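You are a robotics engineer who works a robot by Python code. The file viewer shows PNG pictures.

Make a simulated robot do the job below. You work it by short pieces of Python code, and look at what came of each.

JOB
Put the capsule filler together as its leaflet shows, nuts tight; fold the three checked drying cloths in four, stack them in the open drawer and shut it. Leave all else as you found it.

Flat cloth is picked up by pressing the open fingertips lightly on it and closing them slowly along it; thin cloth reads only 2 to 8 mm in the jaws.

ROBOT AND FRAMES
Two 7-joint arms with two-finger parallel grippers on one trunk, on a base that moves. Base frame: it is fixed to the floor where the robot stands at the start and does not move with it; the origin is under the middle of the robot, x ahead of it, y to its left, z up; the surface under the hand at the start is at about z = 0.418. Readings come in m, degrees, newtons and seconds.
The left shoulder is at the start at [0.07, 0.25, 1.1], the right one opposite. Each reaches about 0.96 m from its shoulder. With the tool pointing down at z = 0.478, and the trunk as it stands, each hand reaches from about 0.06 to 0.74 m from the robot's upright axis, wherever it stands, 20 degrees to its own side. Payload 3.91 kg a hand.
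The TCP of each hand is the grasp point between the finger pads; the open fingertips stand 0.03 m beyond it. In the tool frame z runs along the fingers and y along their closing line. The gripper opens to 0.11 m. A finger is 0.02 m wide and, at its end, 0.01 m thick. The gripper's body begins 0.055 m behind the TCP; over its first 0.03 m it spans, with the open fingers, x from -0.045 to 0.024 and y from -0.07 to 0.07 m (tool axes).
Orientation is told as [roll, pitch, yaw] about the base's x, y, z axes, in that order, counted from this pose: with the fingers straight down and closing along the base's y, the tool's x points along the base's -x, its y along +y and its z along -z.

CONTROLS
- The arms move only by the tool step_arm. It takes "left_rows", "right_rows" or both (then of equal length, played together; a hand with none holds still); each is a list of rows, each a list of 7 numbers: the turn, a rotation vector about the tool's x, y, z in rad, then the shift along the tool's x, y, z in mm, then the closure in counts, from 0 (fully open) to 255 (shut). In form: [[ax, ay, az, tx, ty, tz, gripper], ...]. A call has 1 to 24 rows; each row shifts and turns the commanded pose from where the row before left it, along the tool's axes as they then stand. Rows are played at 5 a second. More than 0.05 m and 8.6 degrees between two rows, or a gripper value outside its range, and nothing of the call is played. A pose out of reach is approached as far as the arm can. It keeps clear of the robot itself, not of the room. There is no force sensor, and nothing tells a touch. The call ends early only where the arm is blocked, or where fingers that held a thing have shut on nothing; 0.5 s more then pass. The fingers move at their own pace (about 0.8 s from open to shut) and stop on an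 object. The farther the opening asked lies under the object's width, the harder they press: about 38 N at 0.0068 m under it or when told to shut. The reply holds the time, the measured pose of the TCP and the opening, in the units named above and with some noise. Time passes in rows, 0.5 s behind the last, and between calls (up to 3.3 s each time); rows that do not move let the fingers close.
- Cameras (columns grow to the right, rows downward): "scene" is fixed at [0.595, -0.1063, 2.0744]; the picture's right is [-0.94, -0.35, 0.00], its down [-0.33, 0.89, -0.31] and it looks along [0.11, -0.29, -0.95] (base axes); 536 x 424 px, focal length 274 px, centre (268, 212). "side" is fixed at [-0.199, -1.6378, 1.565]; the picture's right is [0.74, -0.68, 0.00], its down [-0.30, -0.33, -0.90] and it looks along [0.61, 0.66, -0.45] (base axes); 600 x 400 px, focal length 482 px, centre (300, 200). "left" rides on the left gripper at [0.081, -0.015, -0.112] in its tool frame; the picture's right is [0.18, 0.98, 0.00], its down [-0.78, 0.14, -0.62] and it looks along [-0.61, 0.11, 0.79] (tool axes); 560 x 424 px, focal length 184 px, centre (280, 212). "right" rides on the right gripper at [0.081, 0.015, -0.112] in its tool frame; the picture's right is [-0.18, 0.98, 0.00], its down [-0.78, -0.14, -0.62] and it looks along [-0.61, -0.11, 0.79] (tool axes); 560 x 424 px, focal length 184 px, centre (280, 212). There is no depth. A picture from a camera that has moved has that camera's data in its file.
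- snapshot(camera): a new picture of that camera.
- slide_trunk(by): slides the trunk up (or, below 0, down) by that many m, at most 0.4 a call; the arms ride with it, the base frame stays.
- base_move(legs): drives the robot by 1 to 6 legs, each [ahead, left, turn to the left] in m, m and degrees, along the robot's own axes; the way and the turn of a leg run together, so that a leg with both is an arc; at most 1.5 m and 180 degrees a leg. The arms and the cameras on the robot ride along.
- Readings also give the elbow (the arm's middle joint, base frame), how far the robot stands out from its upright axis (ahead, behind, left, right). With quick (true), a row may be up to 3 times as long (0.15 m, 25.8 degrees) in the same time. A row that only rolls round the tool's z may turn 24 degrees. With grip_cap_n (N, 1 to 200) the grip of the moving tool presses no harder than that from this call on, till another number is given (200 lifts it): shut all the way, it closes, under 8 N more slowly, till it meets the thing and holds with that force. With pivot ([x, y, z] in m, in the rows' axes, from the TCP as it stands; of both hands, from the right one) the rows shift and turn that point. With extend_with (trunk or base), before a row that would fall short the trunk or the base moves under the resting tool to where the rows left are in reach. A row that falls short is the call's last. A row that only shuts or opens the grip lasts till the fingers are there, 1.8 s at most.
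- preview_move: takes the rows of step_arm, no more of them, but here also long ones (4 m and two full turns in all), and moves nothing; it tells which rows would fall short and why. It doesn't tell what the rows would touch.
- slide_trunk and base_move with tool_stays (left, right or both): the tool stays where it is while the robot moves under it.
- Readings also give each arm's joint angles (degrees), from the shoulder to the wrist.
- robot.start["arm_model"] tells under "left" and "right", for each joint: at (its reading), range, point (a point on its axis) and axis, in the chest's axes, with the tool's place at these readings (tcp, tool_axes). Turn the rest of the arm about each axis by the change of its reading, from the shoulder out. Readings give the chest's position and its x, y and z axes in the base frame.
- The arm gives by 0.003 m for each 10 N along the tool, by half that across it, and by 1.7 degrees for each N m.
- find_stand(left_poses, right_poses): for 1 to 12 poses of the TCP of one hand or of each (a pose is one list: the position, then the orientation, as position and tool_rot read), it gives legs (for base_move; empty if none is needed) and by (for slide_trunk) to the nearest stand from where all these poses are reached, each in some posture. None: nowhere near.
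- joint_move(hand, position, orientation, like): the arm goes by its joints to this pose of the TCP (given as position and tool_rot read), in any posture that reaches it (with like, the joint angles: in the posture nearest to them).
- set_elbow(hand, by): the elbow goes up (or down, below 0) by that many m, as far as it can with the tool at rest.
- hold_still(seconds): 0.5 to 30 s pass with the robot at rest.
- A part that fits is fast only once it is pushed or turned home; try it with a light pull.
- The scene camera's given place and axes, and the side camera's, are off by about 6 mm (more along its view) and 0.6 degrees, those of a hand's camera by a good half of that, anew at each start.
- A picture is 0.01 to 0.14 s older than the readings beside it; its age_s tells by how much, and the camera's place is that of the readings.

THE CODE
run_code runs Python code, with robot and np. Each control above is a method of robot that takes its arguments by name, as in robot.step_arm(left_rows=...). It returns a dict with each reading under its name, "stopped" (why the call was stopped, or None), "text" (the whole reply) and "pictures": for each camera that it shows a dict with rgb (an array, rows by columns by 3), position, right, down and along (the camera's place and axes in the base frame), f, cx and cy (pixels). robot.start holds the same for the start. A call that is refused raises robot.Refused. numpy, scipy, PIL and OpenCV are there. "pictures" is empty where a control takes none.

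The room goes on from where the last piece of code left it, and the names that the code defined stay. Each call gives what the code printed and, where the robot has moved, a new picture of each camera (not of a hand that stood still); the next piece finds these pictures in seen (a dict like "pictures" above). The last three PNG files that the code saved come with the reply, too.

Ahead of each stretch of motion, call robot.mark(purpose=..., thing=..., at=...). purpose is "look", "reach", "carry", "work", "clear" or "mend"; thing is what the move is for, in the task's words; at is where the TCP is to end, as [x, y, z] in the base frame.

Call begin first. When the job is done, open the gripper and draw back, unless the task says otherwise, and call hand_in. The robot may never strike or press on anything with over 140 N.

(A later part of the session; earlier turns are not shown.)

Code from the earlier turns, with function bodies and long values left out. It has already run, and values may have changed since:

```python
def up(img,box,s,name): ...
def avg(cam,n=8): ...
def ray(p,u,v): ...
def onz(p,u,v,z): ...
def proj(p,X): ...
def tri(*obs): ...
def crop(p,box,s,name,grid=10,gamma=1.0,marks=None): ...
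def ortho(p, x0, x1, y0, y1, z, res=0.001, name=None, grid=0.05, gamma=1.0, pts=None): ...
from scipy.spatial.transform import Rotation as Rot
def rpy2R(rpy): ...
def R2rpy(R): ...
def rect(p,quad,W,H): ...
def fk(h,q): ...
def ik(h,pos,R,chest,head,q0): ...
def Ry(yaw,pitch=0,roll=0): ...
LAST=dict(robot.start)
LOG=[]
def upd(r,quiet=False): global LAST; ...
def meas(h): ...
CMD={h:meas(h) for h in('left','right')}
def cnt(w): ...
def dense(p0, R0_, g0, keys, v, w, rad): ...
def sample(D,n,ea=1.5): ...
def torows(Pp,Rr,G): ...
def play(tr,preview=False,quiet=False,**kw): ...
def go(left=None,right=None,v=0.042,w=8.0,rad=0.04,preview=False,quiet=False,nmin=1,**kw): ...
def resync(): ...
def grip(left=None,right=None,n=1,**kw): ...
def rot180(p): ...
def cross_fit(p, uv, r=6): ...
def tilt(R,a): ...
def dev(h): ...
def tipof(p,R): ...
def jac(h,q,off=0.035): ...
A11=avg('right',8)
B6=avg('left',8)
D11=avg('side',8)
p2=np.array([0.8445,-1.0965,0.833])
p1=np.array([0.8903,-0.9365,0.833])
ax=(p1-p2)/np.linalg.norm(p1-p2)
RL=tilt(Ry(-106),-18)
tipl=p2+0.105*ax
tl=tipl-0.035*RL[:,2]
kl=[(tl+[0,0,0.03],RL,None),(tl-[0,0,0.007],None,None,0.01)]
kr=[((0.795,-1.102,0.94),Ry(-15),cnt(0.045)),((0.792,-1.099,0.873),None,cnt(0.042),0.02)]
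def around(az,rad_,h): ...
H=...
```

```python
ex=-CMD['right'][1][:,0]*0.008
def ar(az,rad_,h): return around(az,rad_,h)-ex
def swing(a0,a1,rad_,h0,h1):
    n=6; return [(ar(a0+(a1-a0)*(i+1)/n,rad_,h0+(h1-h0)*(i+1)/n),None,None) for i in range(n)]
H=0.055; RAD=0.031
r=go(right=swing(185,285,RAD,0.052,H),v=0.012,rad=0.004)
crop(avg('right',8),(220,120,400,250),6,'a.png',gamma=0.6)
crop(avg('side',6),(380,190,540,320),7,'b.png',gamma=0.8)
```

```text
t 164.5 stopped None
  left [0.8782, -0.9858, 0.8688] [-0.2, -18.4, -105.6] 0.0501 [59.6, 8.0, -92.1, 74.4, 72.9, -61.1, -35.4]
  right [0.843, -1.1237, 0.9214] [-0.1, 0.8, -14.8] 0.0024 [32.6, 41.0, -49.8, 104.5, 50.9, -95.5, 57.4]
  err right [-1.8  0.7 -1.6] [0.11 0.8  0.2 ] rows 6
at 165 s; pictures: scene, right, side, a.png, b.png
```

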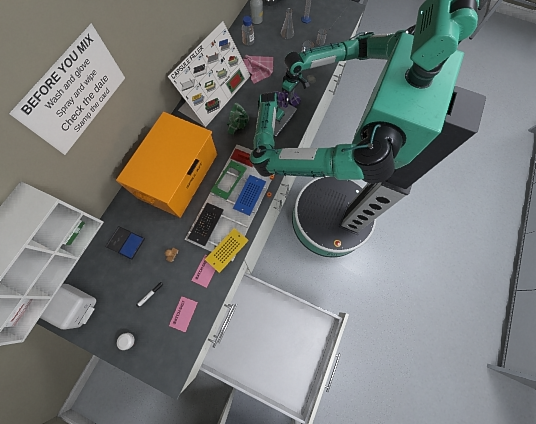

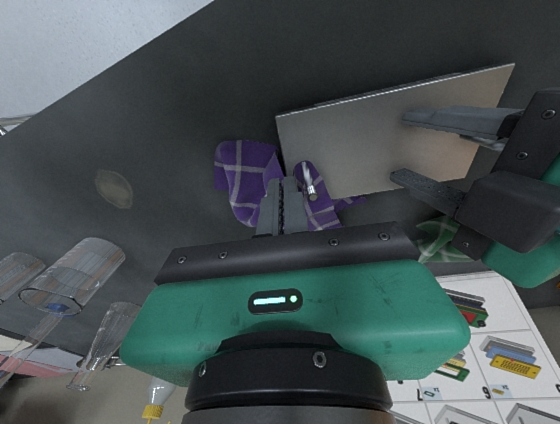

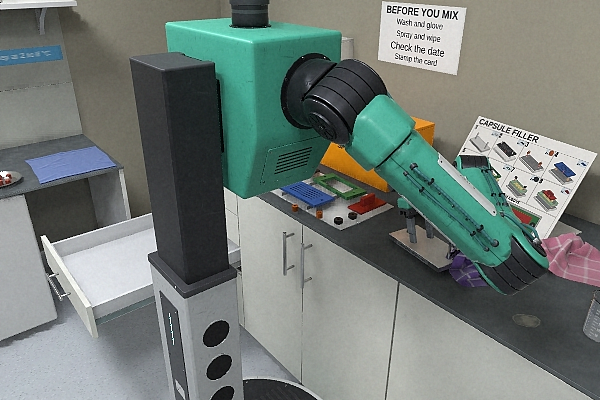

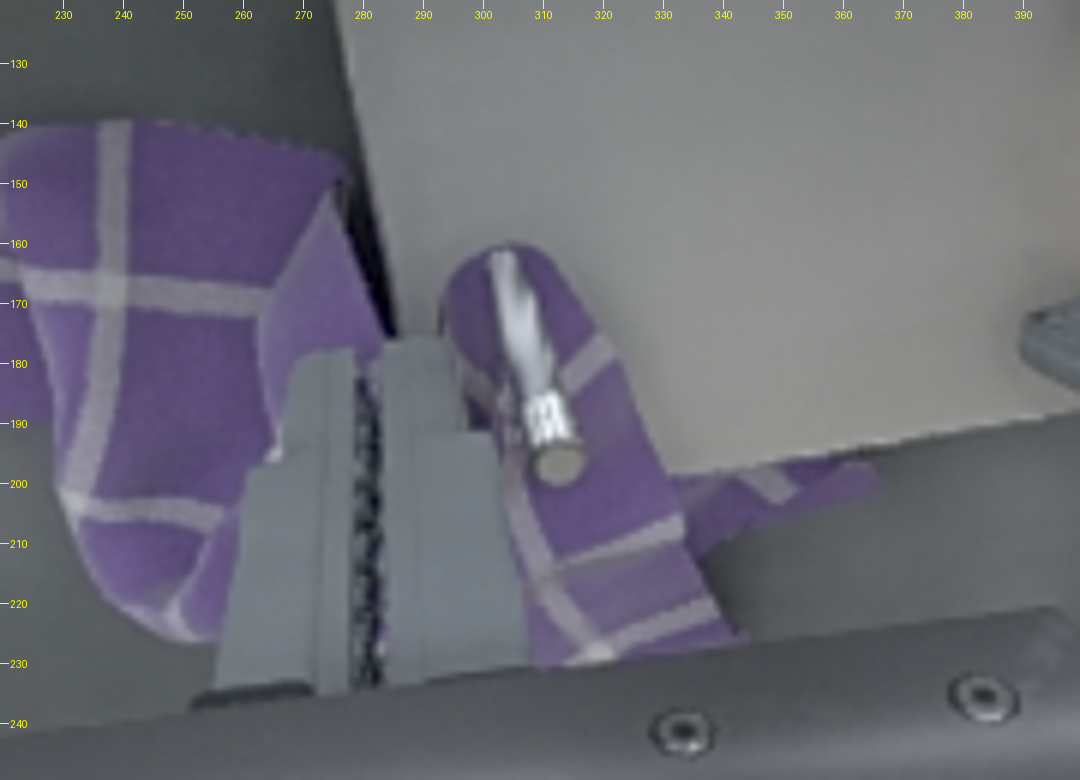

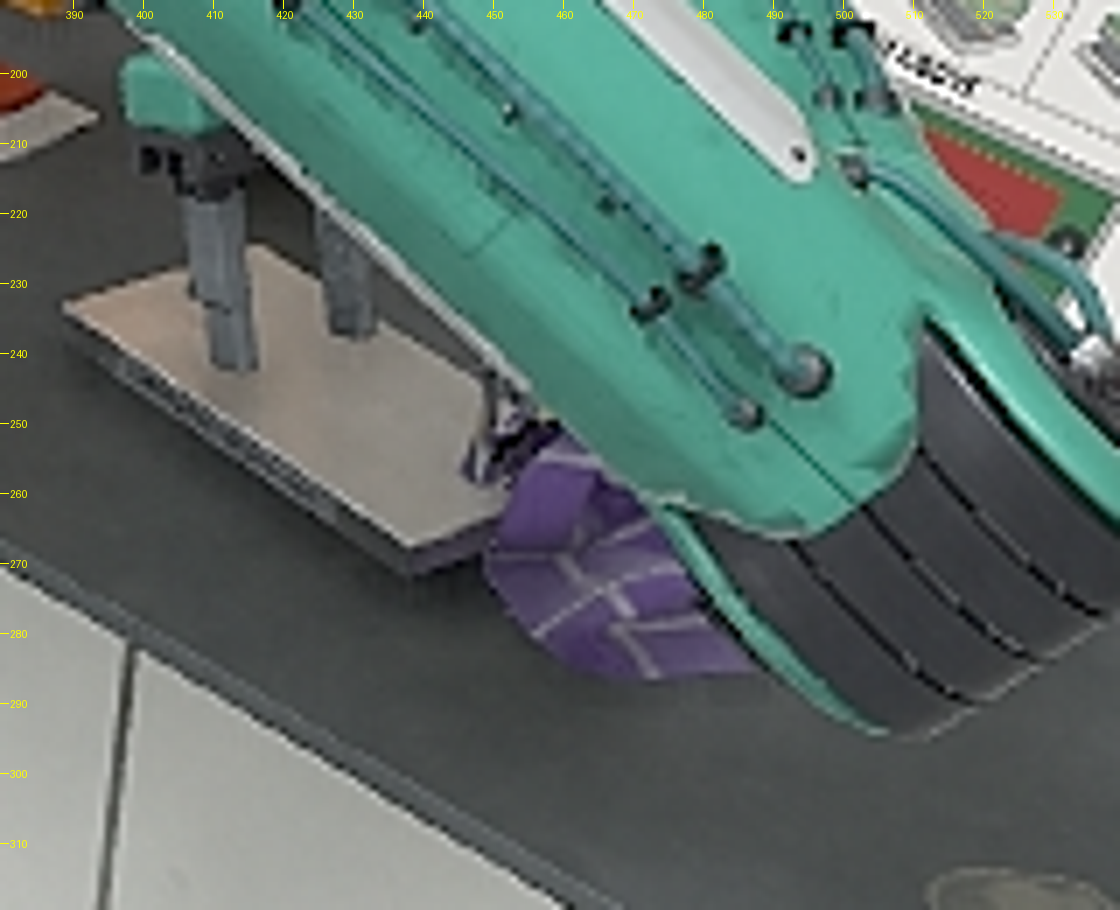

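```python
A12=avg('right',20)
crop(A12,(285,150,335,210),18,'a.png',gamma=0.6,grid=5)
T=onz(A12,312.5,196.8,0.9035); print(T)
for z in(0.833,0.84,0.85,0.86): print(z,proj(A12,[T[0],T[1],z]))
print(onz(A12,275.3,116,0.833),onz(A12,514.5,63.5,0.833),np.linalg.norm(onz(A12,275.3,116,0.833)-onz(A12,514.5,63.5,0.833)))
```

```text
[ 0.8562 -1.1009  0.9035]
0.833 [304.183  163.4884]
0.84 [304.8037 165.977 ]
0.85 [305.7515 169.7768]
0.86 [306.7794 173.8976]
[ 0.7984 -1.1094  0.833 ] [ 0.8481 -0.9087  0.833 ] 0.20676390629403377
at 165 s; pictures: a.png
```

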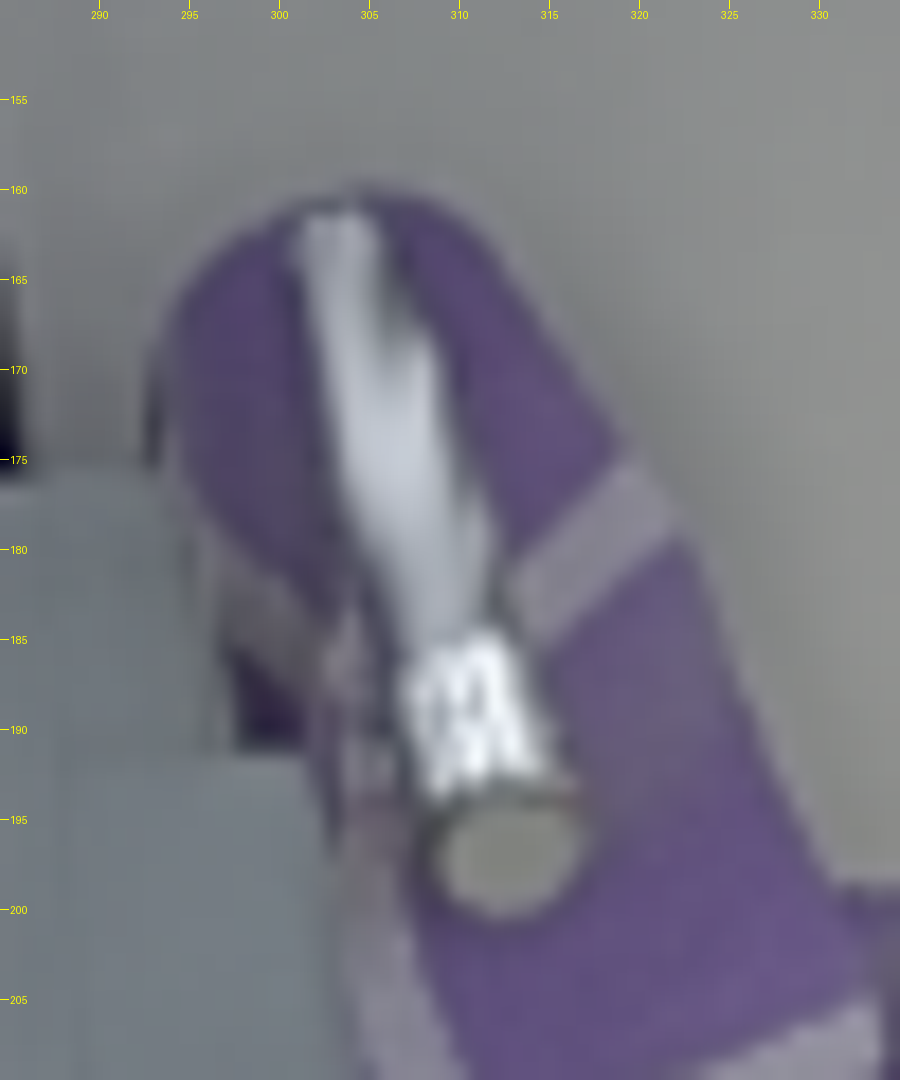

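```python
p2=np.array([0.853,-1.100,0.833]); RAD=0.024
r=go(left=[(CMD['left'][0]-[0,0,0.006],None,None)],right=[(ar(275,RAD,0.064),None,None)],v=0.01)
H=0.064
for a0,a1 in[(275,175),(175,275)]:
    dz=dev('right')[2]; Hn=H+float(np.clip((dz+6)/1000*2,0,0.008))
    r=go(right=swing(a0,a1,RAD,H,Hn),v=0.009,rad=0.004,quiet=True); H=Hn
    print(a1,round(H,4),dev('left').round(1),dev('right').round(1),r['right_tool_rot'],r['right_gripper_width'],r['stopped'])
    if r['stopped']: break
A13=avg('right',20)
crop(A13,(265,130,355,220),12,'a.png',gamma=0.6,grid=5)
crop(avg('side',6),(400,210,500,290),10,'b.png',gamma=0.8)
```

```text
t 165.6 stopped None
  left [0.8786, -0.9856, 0.8698] [-0.1, -18.4, -105.5] 0.0501 [59.5, 7.9, -92.0, 74.1, 72.9, -61.2, -35.5]
  right [0.8441, -1.1198, 0.9285] [-0.1, 0.9, -14.8] 0.0024 [33.3, 40.6, -49.7, 104.6, 51.4, -96.5, 57.7]
  err left [ 2.2 -0.4 15.6] [-0.36  0.2   0.47] rows 3
  err right [-3.3  2.  -3.5] [0.13 0.9  0.2 ] rows 3
175 0.069 [ 2.2  0.1 17.1] [-0.2 -1.3 -1.6] [-0.4, 0.3, -15.1] 0.0024 None
275 0.077 [ 3.1  0.2 19.2] [-3.2  2.8 -2.4] [-0.1, 1.0, -14.7] 0.0024 None
at 169 s; pictures: scene, right, left, side, a.png, b.png
```

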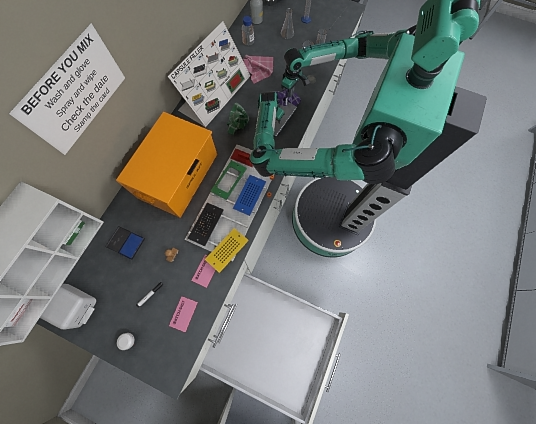

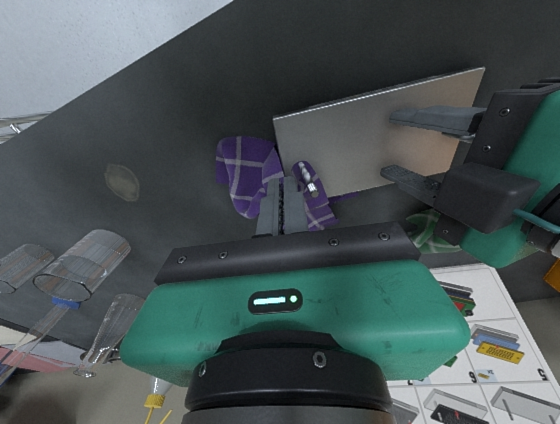

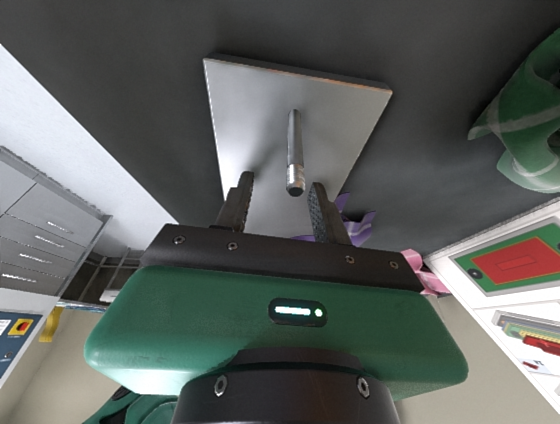

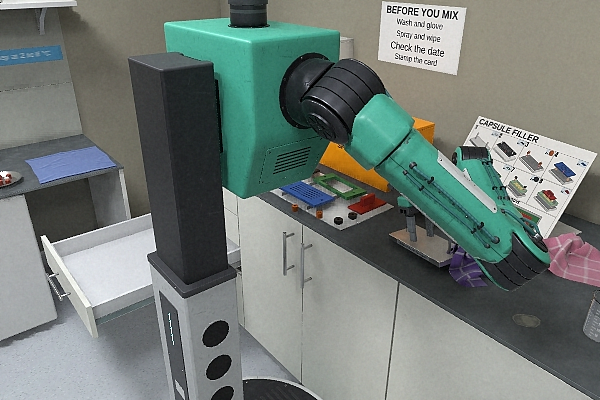

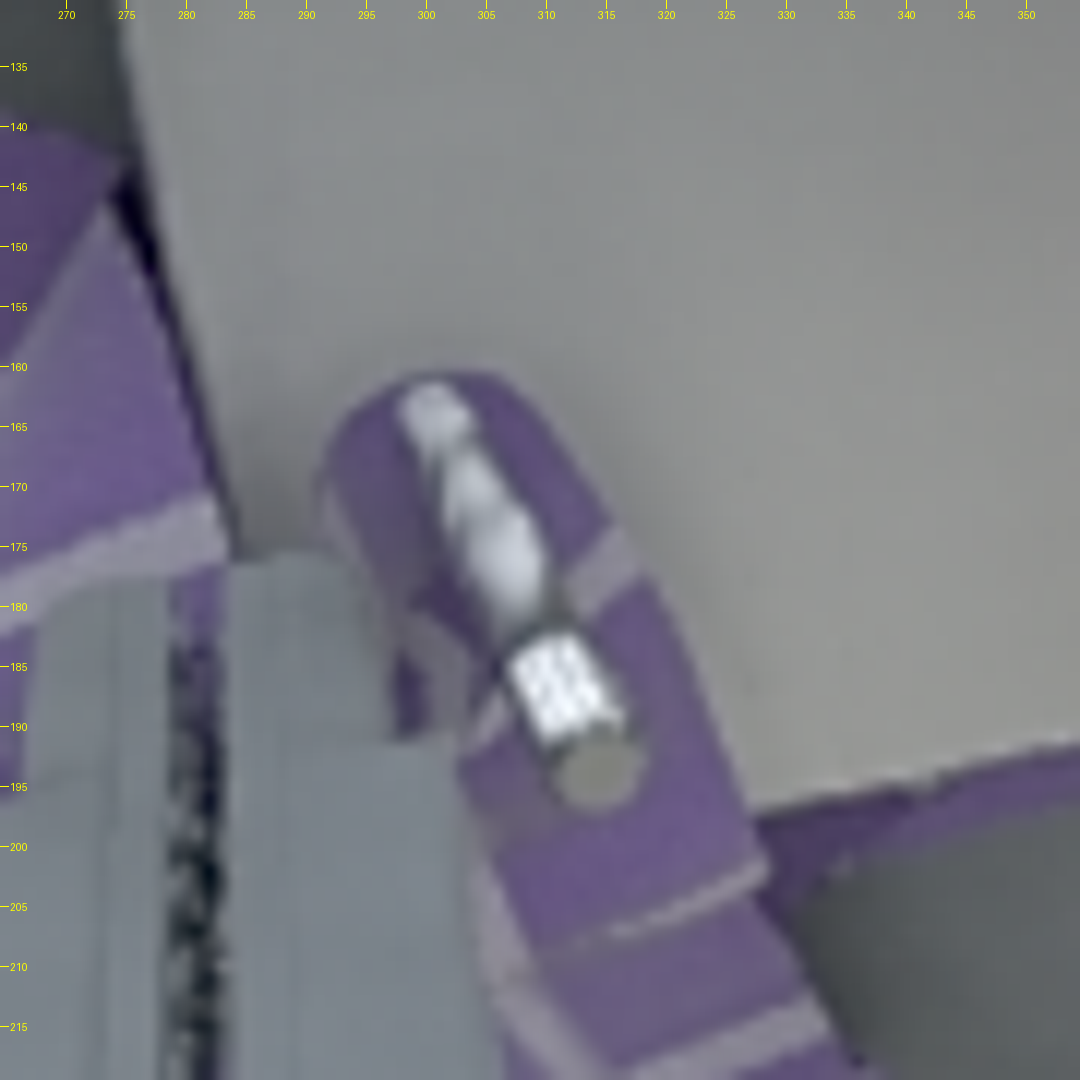

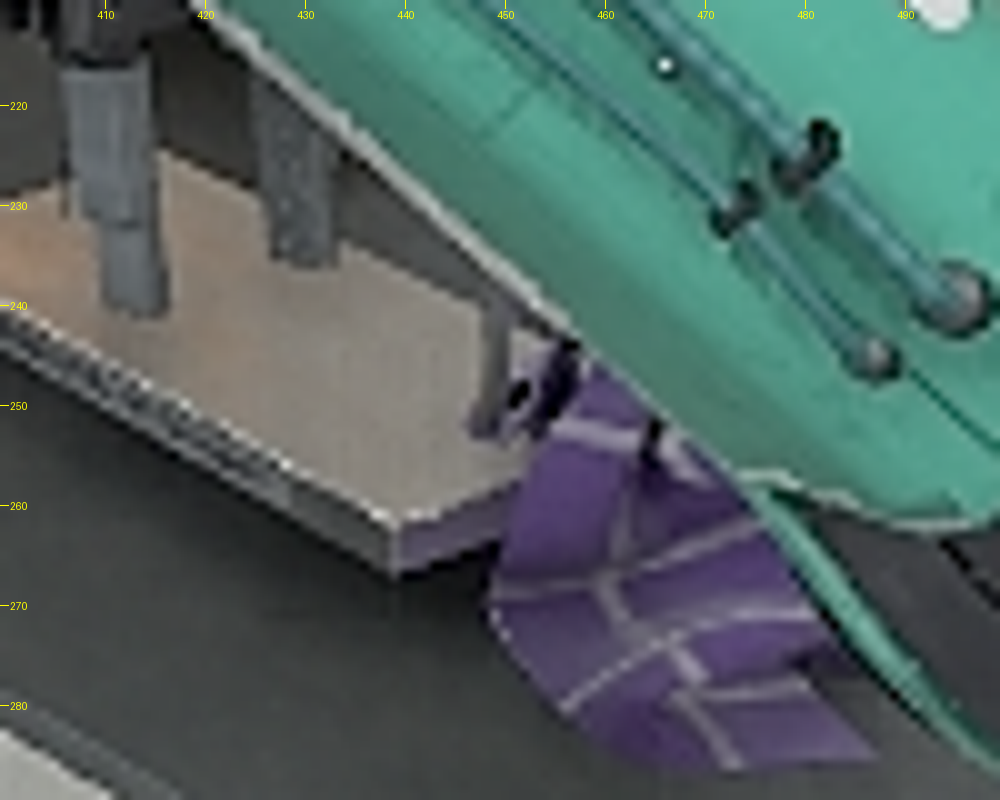

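```python
for l in LOG[-12:]: print(l['time_s'],l['left_position'],l['right_position'],l['chest position'],l['chest axes'][2])
print(LAST['text'])
crop(avg('scene',12),(255,70,320,140),14,'b.png',gamma=0.6)
crop(A13,(200,90,420,250),6,'a.png',gamma=0.55)
crop(avg('left',12),(180,30,420,260),5,'c.png',gamma=0.55)
```

```text
150.3 [0.794, -1.083, 0.9242] [0.9234, -1.0919, 0.9827] [0.351, -0.8476, 1.3485] [0.004, -0.002, 1.0]
151.6 [0.8156, -1.0861, 0.9151] [0.9279, -1.1011, 0.961] [0.3512, -0.8475, 1.3485] [0.0042, -0.002, 1.0]
152.4 [0.8155, -1.0864, 0.9163] [0.9283, -1.1013, 0.961] [0.3508, -0.8473, 1.3486] [0.0039, -0.0019, 1.0]
155.8 [0.8655, -0.9589, 0.9589] [0.8512, -1.1245, 0.9746] [0.3507, -0.8467, 1.3477] [0.0039, -0.0014, 1.0]
159.6 [0.8766, -0.9849, 0.8681] [0.7902, -1.0983, 0.873] [0.3477, -0.846, 1.3491] [0.0015, -0.0008, 1.0]
161.1 [0.8767, -0.9849, 0.8681] [0.7912, -1.099, 0.8728] [0.3477, -0.8459, 1.3489] [0.0016, -0.0007, 1.0]
162.4 [0.8767, -0.9849, 0.8681] [0.8018, -1.1003, 0.9101] [0.3491, -0.846, 1.3488] [0.0025, -0.0008, 1.0]
163.0 [0.8767, -0.9849, 0.8681] [0.8021, -1.1001, 0.9141] [0.3498, -0.8459, 1.3485] [0.003, -0.0008, 1.0]
164.5 [0.8782, -0.9858, 0.8688] [0.843, -1.1237, 0.9214] [0.3494, -0.8462, 1.3486] [0.0027, -0.001, 1.0]
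165.6 [0.8786, -0.9856, 0.8698] [0.8441, -1.1198, 0.9285] [0.3478, -0.8455, 1.3491] [0.0016, -0.0005, 1.0]
167.4 [0.8786, -0.9851, 0.8713] [0.8212, -1.0971, 0.9354] [0.3483, -0.8459, 1.3491] [0.002, -0.0007, 1.0]
169.3 [0.8795, -0.985, 0.8734] [0.8442, -1.119, 0.9426] [0.3473, -0.845, 1.3493] [0.0012, 0.0, 1.0]
time_s: 169.3
left_position: [0.8795, -0.985, 0.8734]
left_tool_rot: [0.0, -18.3, -105.2]
left_gripper_width: 0.0501
left_joint angles: [59.8, 8.0, -91.9, 74.5, 72.8, -61.4, -34.9]
left_elbow: [0.779, -0.588, 1.148]
right_position: [0.8442, -1.119, 0.9426]
right_tool_rot: [-0.1, 1.0, -14.7]
right_gripper_width: 0.0024
right_joint angles: [34.2, 40.8, -49.3, 105.7, 52.5, -98.0, 58.2]
right_elbow: [0.5668, -1.361, 1.098]
right joints allow a turn about the tool's z of: [130.0, -240.0]
trunk travel left (down, up): [-0.784, 0.156]
robot x, y, heading: [0.3458, -0.8465, -3.9]
stands out: [0.61, 0.29, 0.35, 0.59]
chest position: [0.3473, -0.845, 1.3493]
chest axes: [[0.9977, -0.0682, -0.0012], [0.0682, 0.9977, -0.0001], [0.0012, 0.0, 1.0]]
at 169 s; pictures: b.png, a.png, c.png
```

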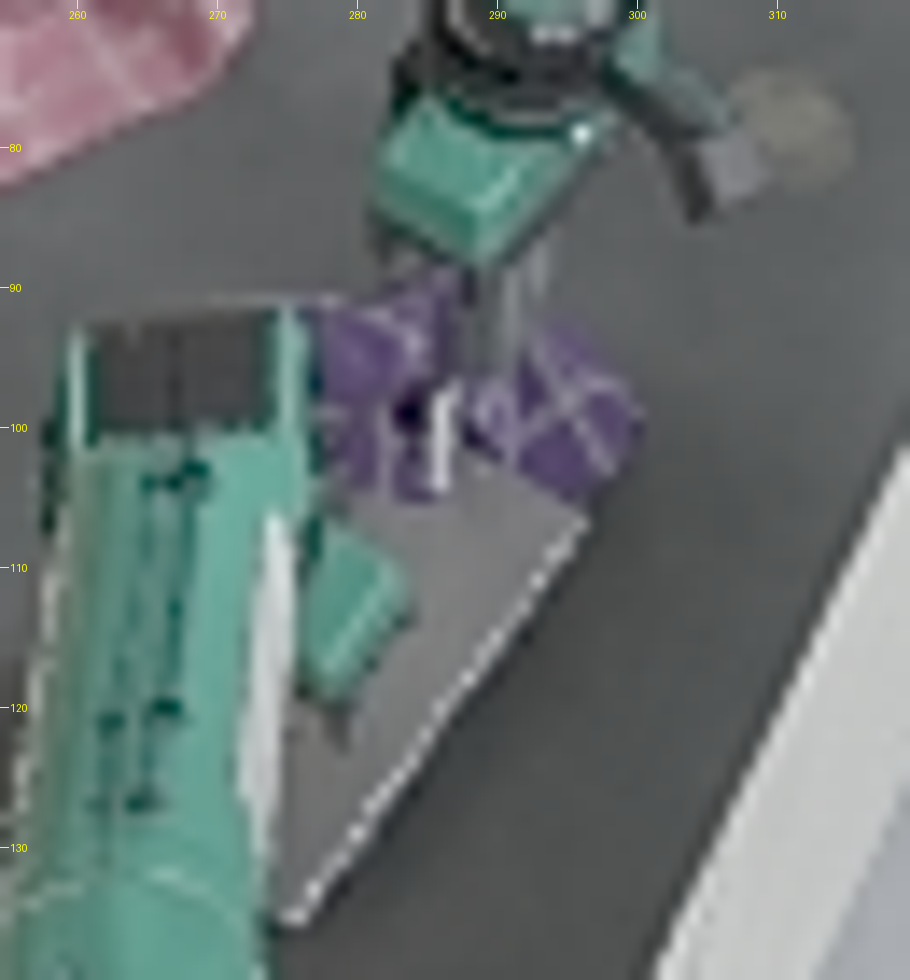

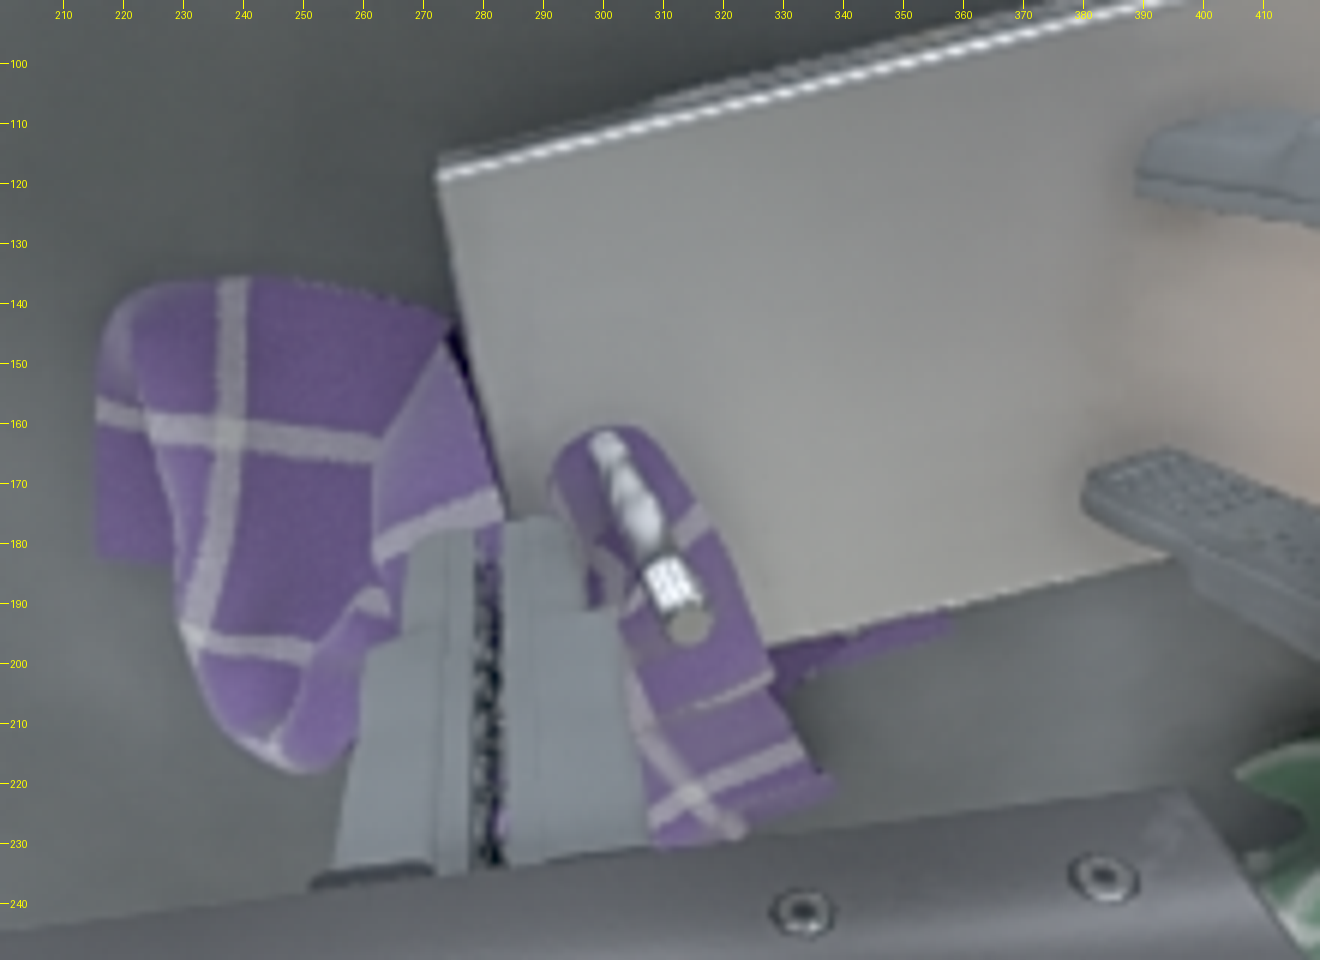

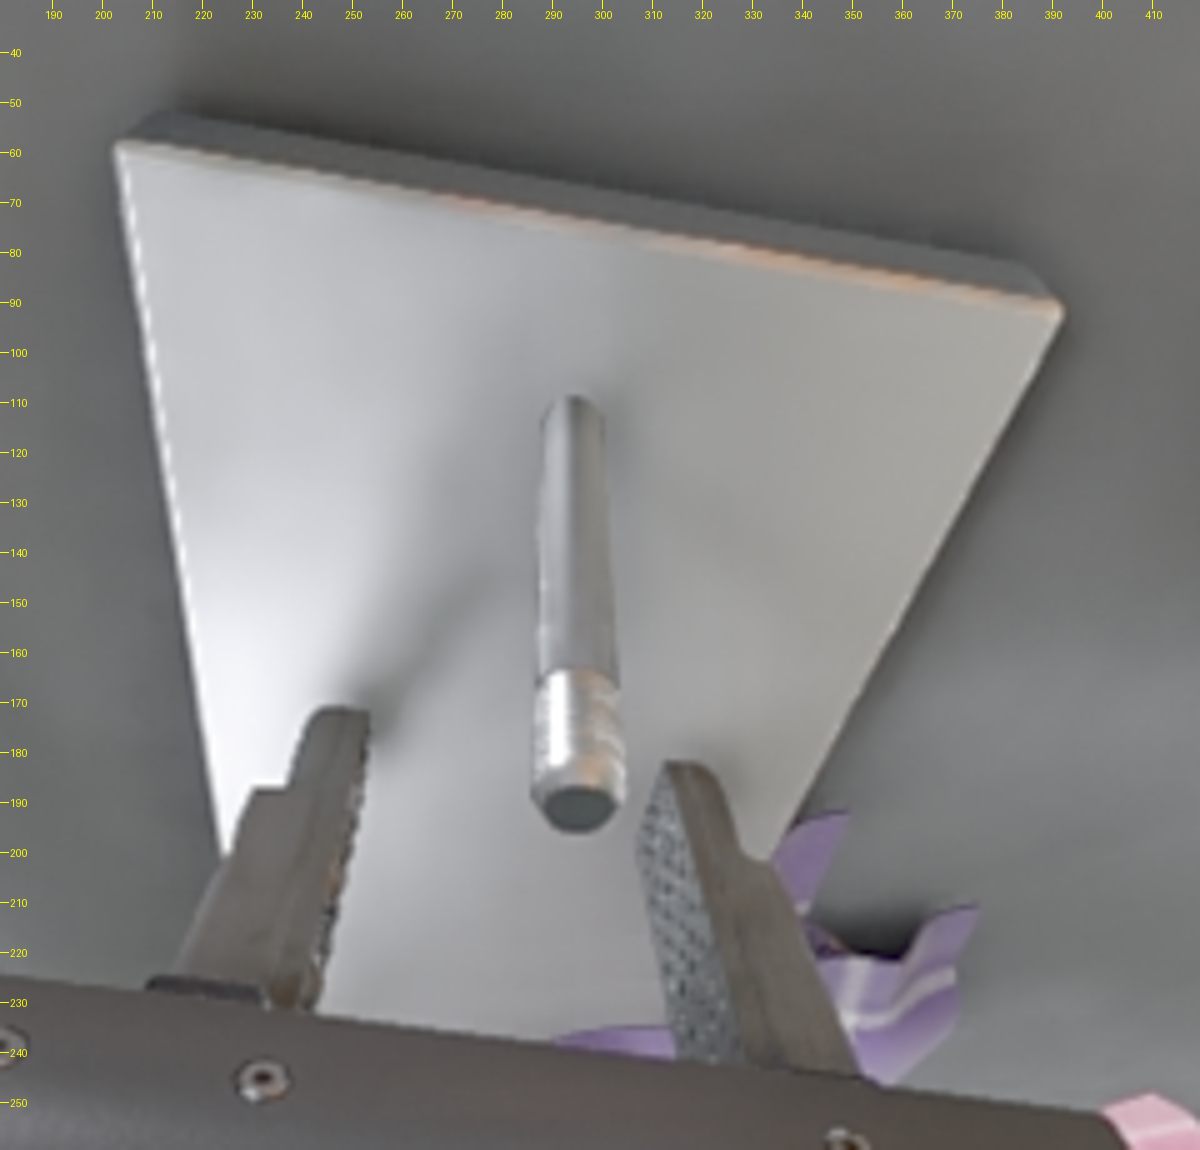

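```python
ax=np.array([0.24,0.971,0]); nf=np.array([-0.971,0.24,0])
robot.mark(purpose='mend',thing='purple drying cloth, wound out from under the post',at=[0.786,-1.064,0.858])
dr=p2+0.071*nf+0.015*ax
kr=[(ar(250,0.03,0.052),None,None),(ar(200,0.04,0.038),None,None),(np.r_[dr[:2]-0.008*nf[:2],0.888],None,None),(np.r_[dr[:2],0.878],None,None)]
r=go(right=kr,left=[(CMD['left'][0]+[0,0,0.003],None,None)],v=0.012,rad=0.008)
A14=avg('right',10)
crop(A14,(200,110,400,250),6,'a.png',gamma=0.6)
crop(avg('side',6),(380,210,500,300),9,'b.png',gamma=0.8)
```

```text
t 172.1 stopped None
  left [0.879, -0.9869, 0.868] [-0.2, -18.4, -105.4] 0.0501 [59.4, 7.8, -92.0, 73.9, 72.9, -61.0, -35.5]
  right [0.7899, -1.0704, 0.8776] [-0.3, -0.5, -15.1] 0.0024 [27.0, 38.3, -55.0, 109.2, 42.9, -92.8, 65.5]
  err left [ 2.6 -1.7 10.8] [-0.33  0.29  0.54] rows 12
  err right [ 2.2 -2.  -0.4] [-0.42 -0.4  -0.1 ] rows 12
at 172 s; pictures: scene, right, left, side, a.png, b.png
```

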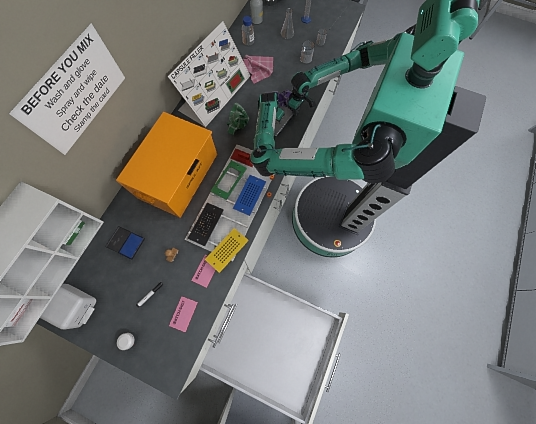

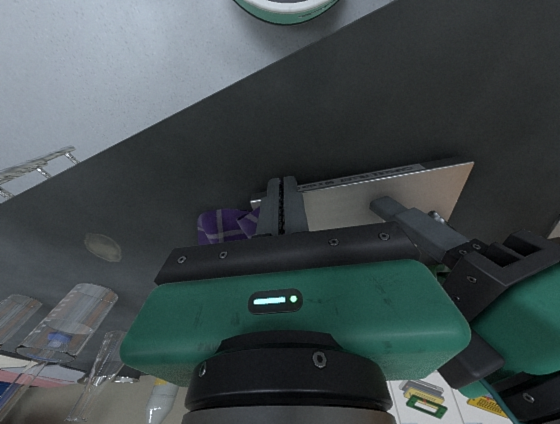

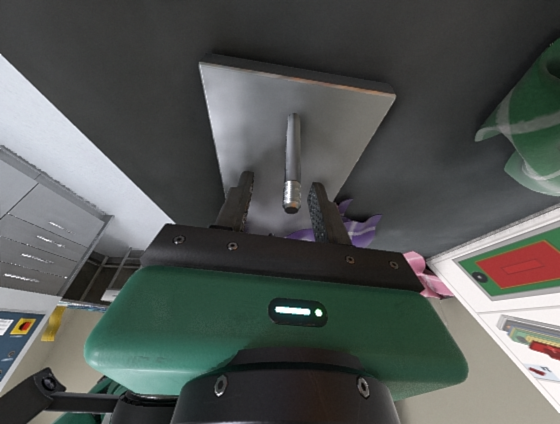

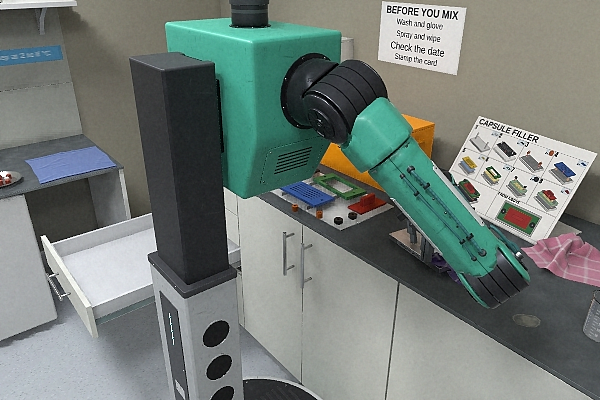

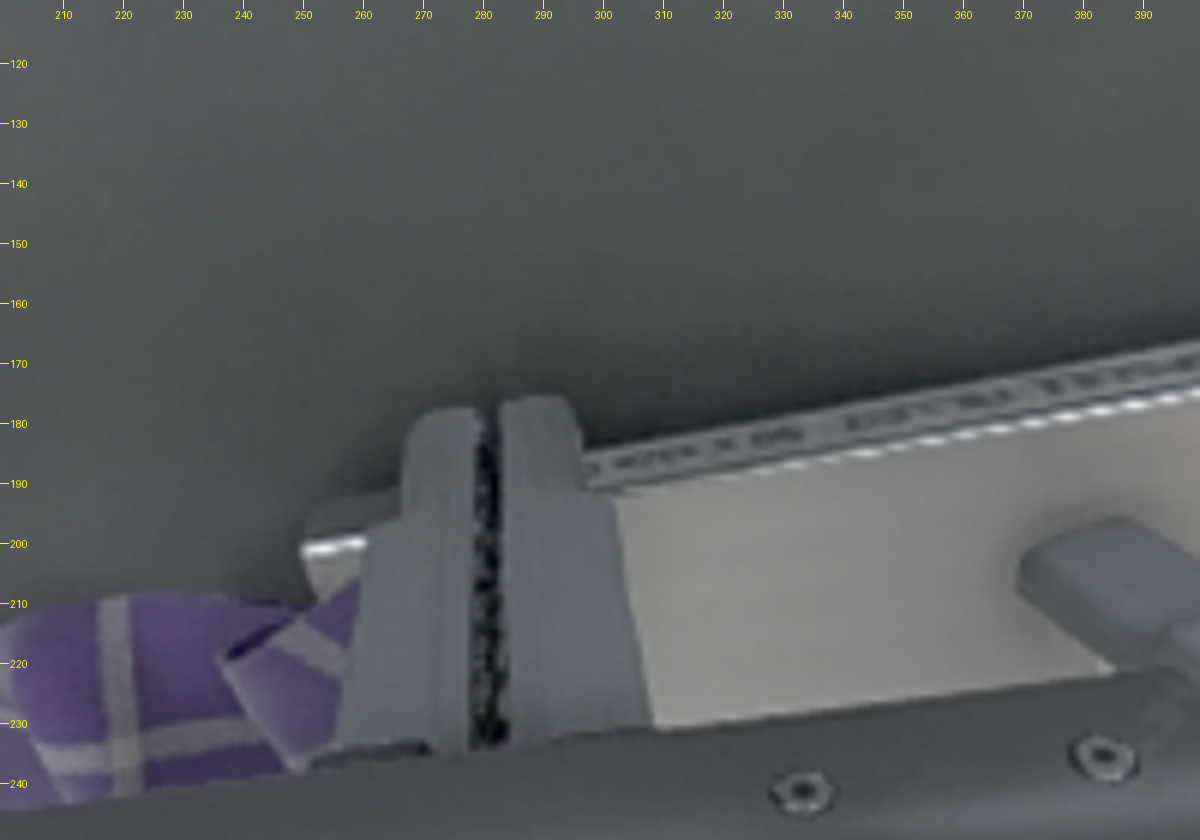

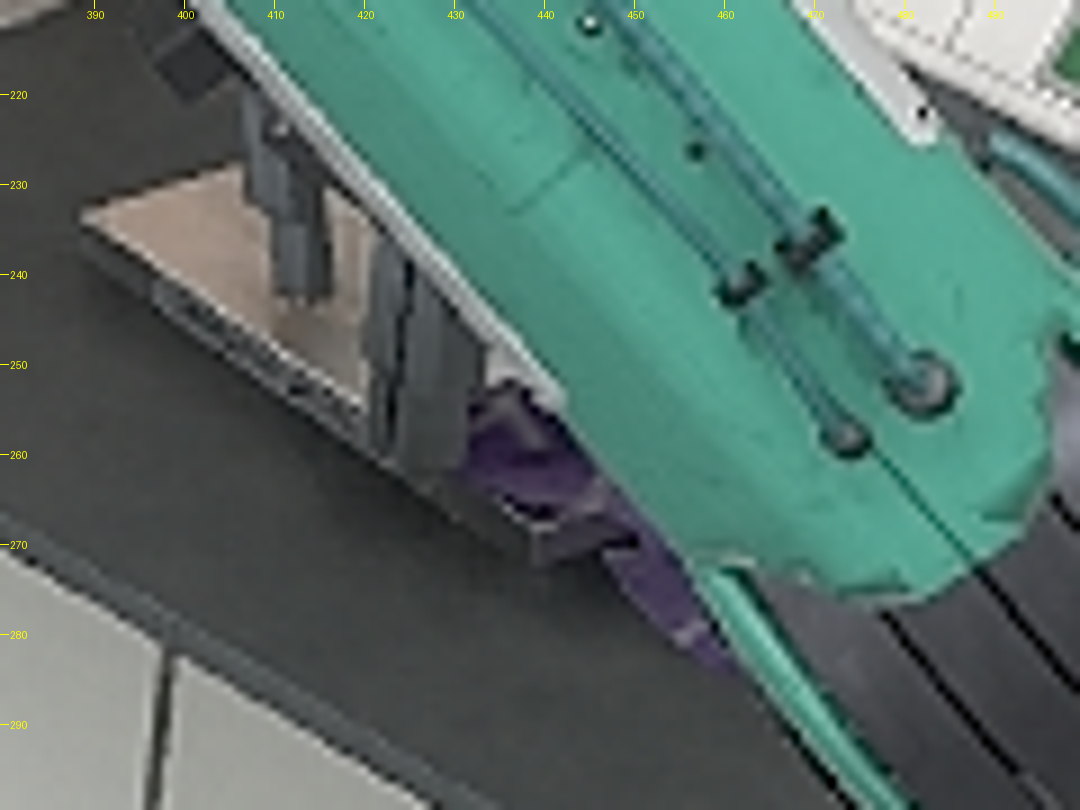

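```python
c1=onz(A14,250,201,0.833); c2=onz(A14,398,176.5,0.833); ax=(c2-c1)/np.linalg.norm(c2-c1); nf=np.array([-ax[1],ax[0],0]); print(c1,c2,ax)
gap=(meas('right')[0]-c1)@nf-0.010; print('gap',gap,'along',(meas('right')[0]-c1)@ax)
B7=avg('left',6); p1=onz(B7,293.5,118,0.833); print(p1,onz(B7,292.5,208.5,0.9035))
t=CMD['right'][0]+nf*max(0,0.004-gap); 
r=go(right=[(t,None,None),(np.r_[t[:2],0.858],None,None)],v=0.008,rad=0.003)
```

```text
[ 0.7994 -1.1106  0.833 ] [ 0.8343 -0.971   0.833 ] [0.2421 0.9702 0.    ]
gap 0.008953846653643028 along 0.0366925813770484
[ 0.8905 -0.9389  0.833 ] [ 0.8914 -0.9399  0.9035]
t 173.3 stopped None
  left [0.879, -0.9869, 0.868] [-0.1, -18.5, -105.6] 0.0501 [59.4, 7.7, -91.9, 73.6, 73.0, -61.0, -35.9]
  right [0.7882, -1.0695, 0.8625] [-0.3, -0.6, -15.2] 0.0027 [26.1, 37.8, -55.6, 107.5, 41.7, -91.1, 65.0]
  err right [ 0.5 -1.1  4.5] [-0.45 -0.5  -0.2 ] rows 5
at 173 s; pictures: scene, right, side
```

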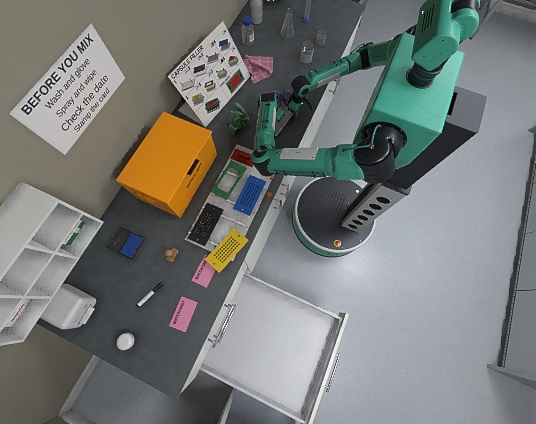

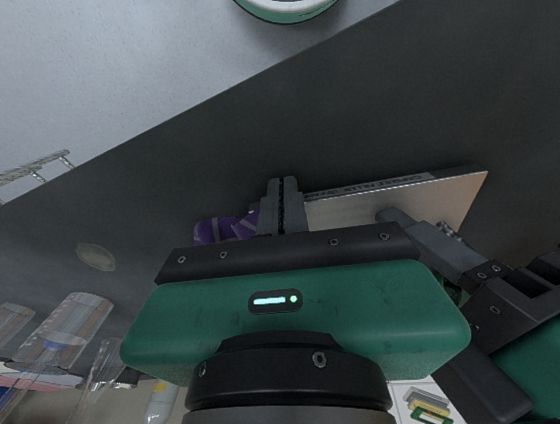

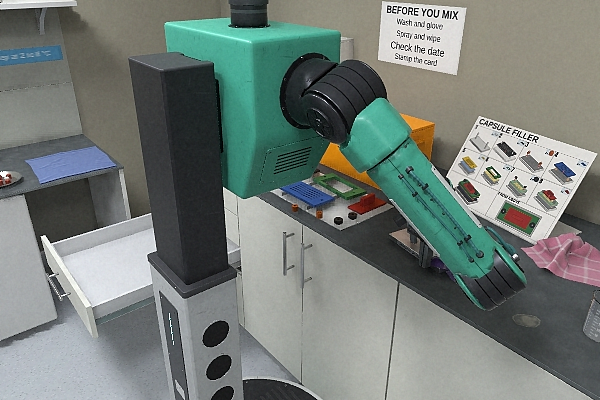

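```python
RL=tilt(Ry(-104),-22); tipl=np.array([0.891,-0.9365,0.845])-0.004*ax; tl=tipl-0.035*RL[:,2]
robot.mark(purpose='mend',thing='left post of the filler base',at=list(map(float,tl)))
kl=[(CMD['left'][0]+[0,0,0.018],None,None),(tl,RL,None)]
r=go(left=kl,v=0.015,rad=0.006)
crop(avg('left',6),(200,120,380,250),6,'a.png',gamma=0.6)
crop(avg('right',6),(200,110,400,250),6,'b.png',gamma=0.6)
```

```text
t 175.2 stopped None
  left [0.8932, -0.927, 0.8768] [0.0, -22.0, -104.2] 0.0501 [59.1, 17.0, -90.0, 80.1, 75.9, -58.7, -39.1]
  right [0.7886, -1.0691, 0.8617] [-0.4, -0.4, -15.2] 0.0027 [26.1, 37.8, -55.6, 107.6, 41.6, -91.1, 65.1]
  err left [-0.   0.7 -0.7] [ 0.   0.  -0.2] rows 7
at 175 s; pictures: scene, left, side, a.png, b.png
```

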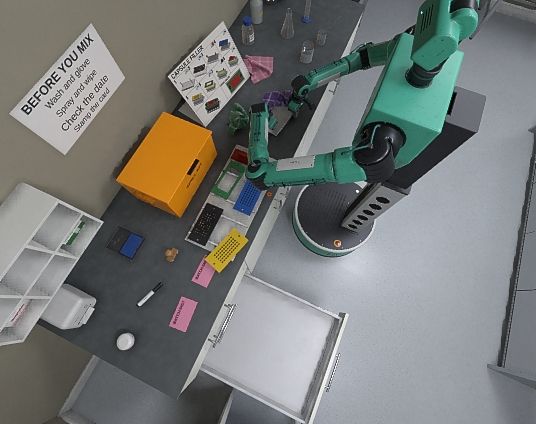

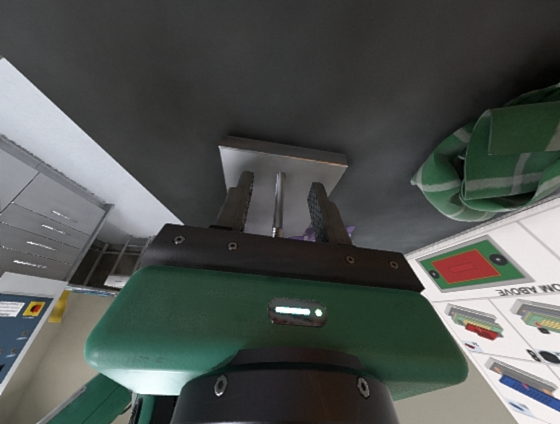

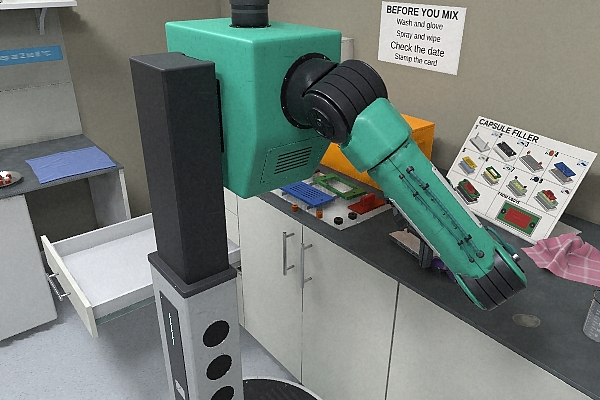

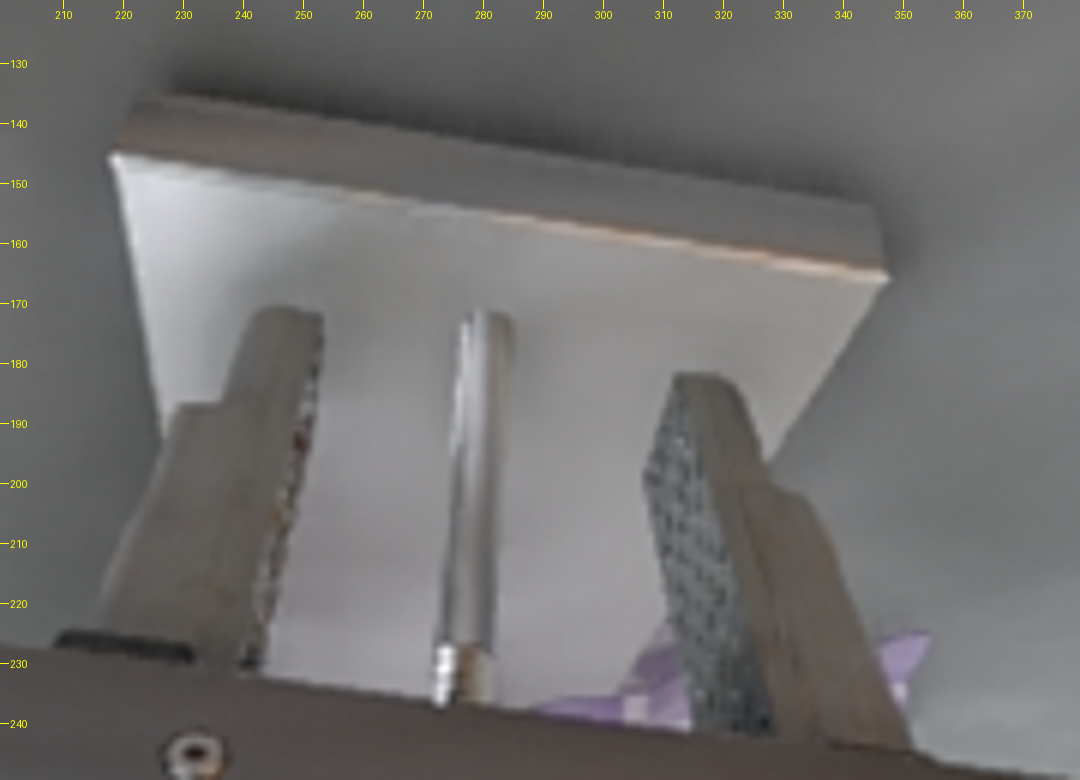

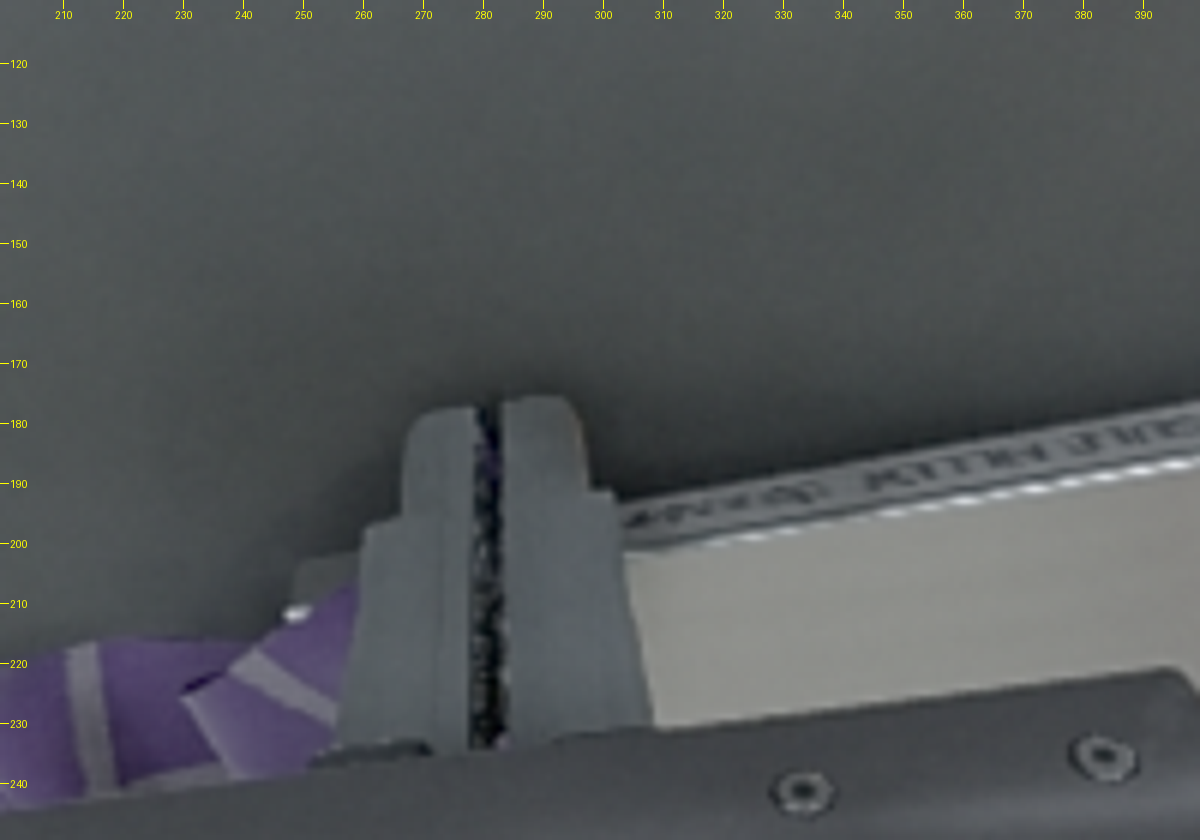

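```python
r=grip(left=255,n=1)
robot.mark(purpose='work',thing='purple drying cloth, wound out from under the post',at=[0.795,-1.055,0.858])
def yawerr(h): return np.degrees(Rot.from_matrix(meas(h)[1]@CMD[h][1].T).as_rotvec())
yaw=-15
CMD['right']=(CMD['right'][0],CMD['right'][1])
k=[(CMD['right'][0]+0.012*ax,Ry(-135),None)]; go(right=k,preview=True)
for i in range(3):
    yaw-=20
    r=go(right=[(CMD['right'][0]+0.002*ax-[0,0,0.0004],Ry(yaw),None)],w=6,quiet=True)
    print(yaw,dev('right').round(1),yawerr('right').round(2),dev('left').round(1),r['right_gripper_width'],r['right_joint angles'][6],r['stopped'])
    if r['stopped'] or abs(yawerr('right')[2])>3.2: break
crop(avg('right',6),(180,100,400,250),5,'b.png',gamma=0.6)
crop(avg('side',6),(380,210,500,300),9,'a.png',gamma=0.8)
```

```text
t 175.9 stopped None
  left [0.8928, -0.9267, 0.8769] [-0.2, -21.9, -104.2] 0.0078 [59.1, 16.9, -90.0, 80.1, 75.9, -58.9, -39.1]
  right [0.7888, -1.0689, 0.8617] [-0.3, -0.5, -15.2] 0.0027 [26.1, 37.8, -55.6, 107.6, 41.6, -91.1, 65.1]
17 rows: every row is in reach
-35 [2.2 0.2 3.4] [-0.23 -0.33  0.3 ] [-0.4  0.9 -0.6] 0.0024 81.8 None
-55 [ 2.1 -0.5  2.5] [-0.1  -0.56  0.2 ] [-0.4  0.9 -0.6] 0.0024 98.7 None
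-75 [ 2.3 -0.8  2.2] [-0.26 -0.18  0.4 ] [-0.4  0.9 -0.6] 0.0024 115.4 None
at 180 s; pictures: scene, right, left, side, b.png, a.png
```

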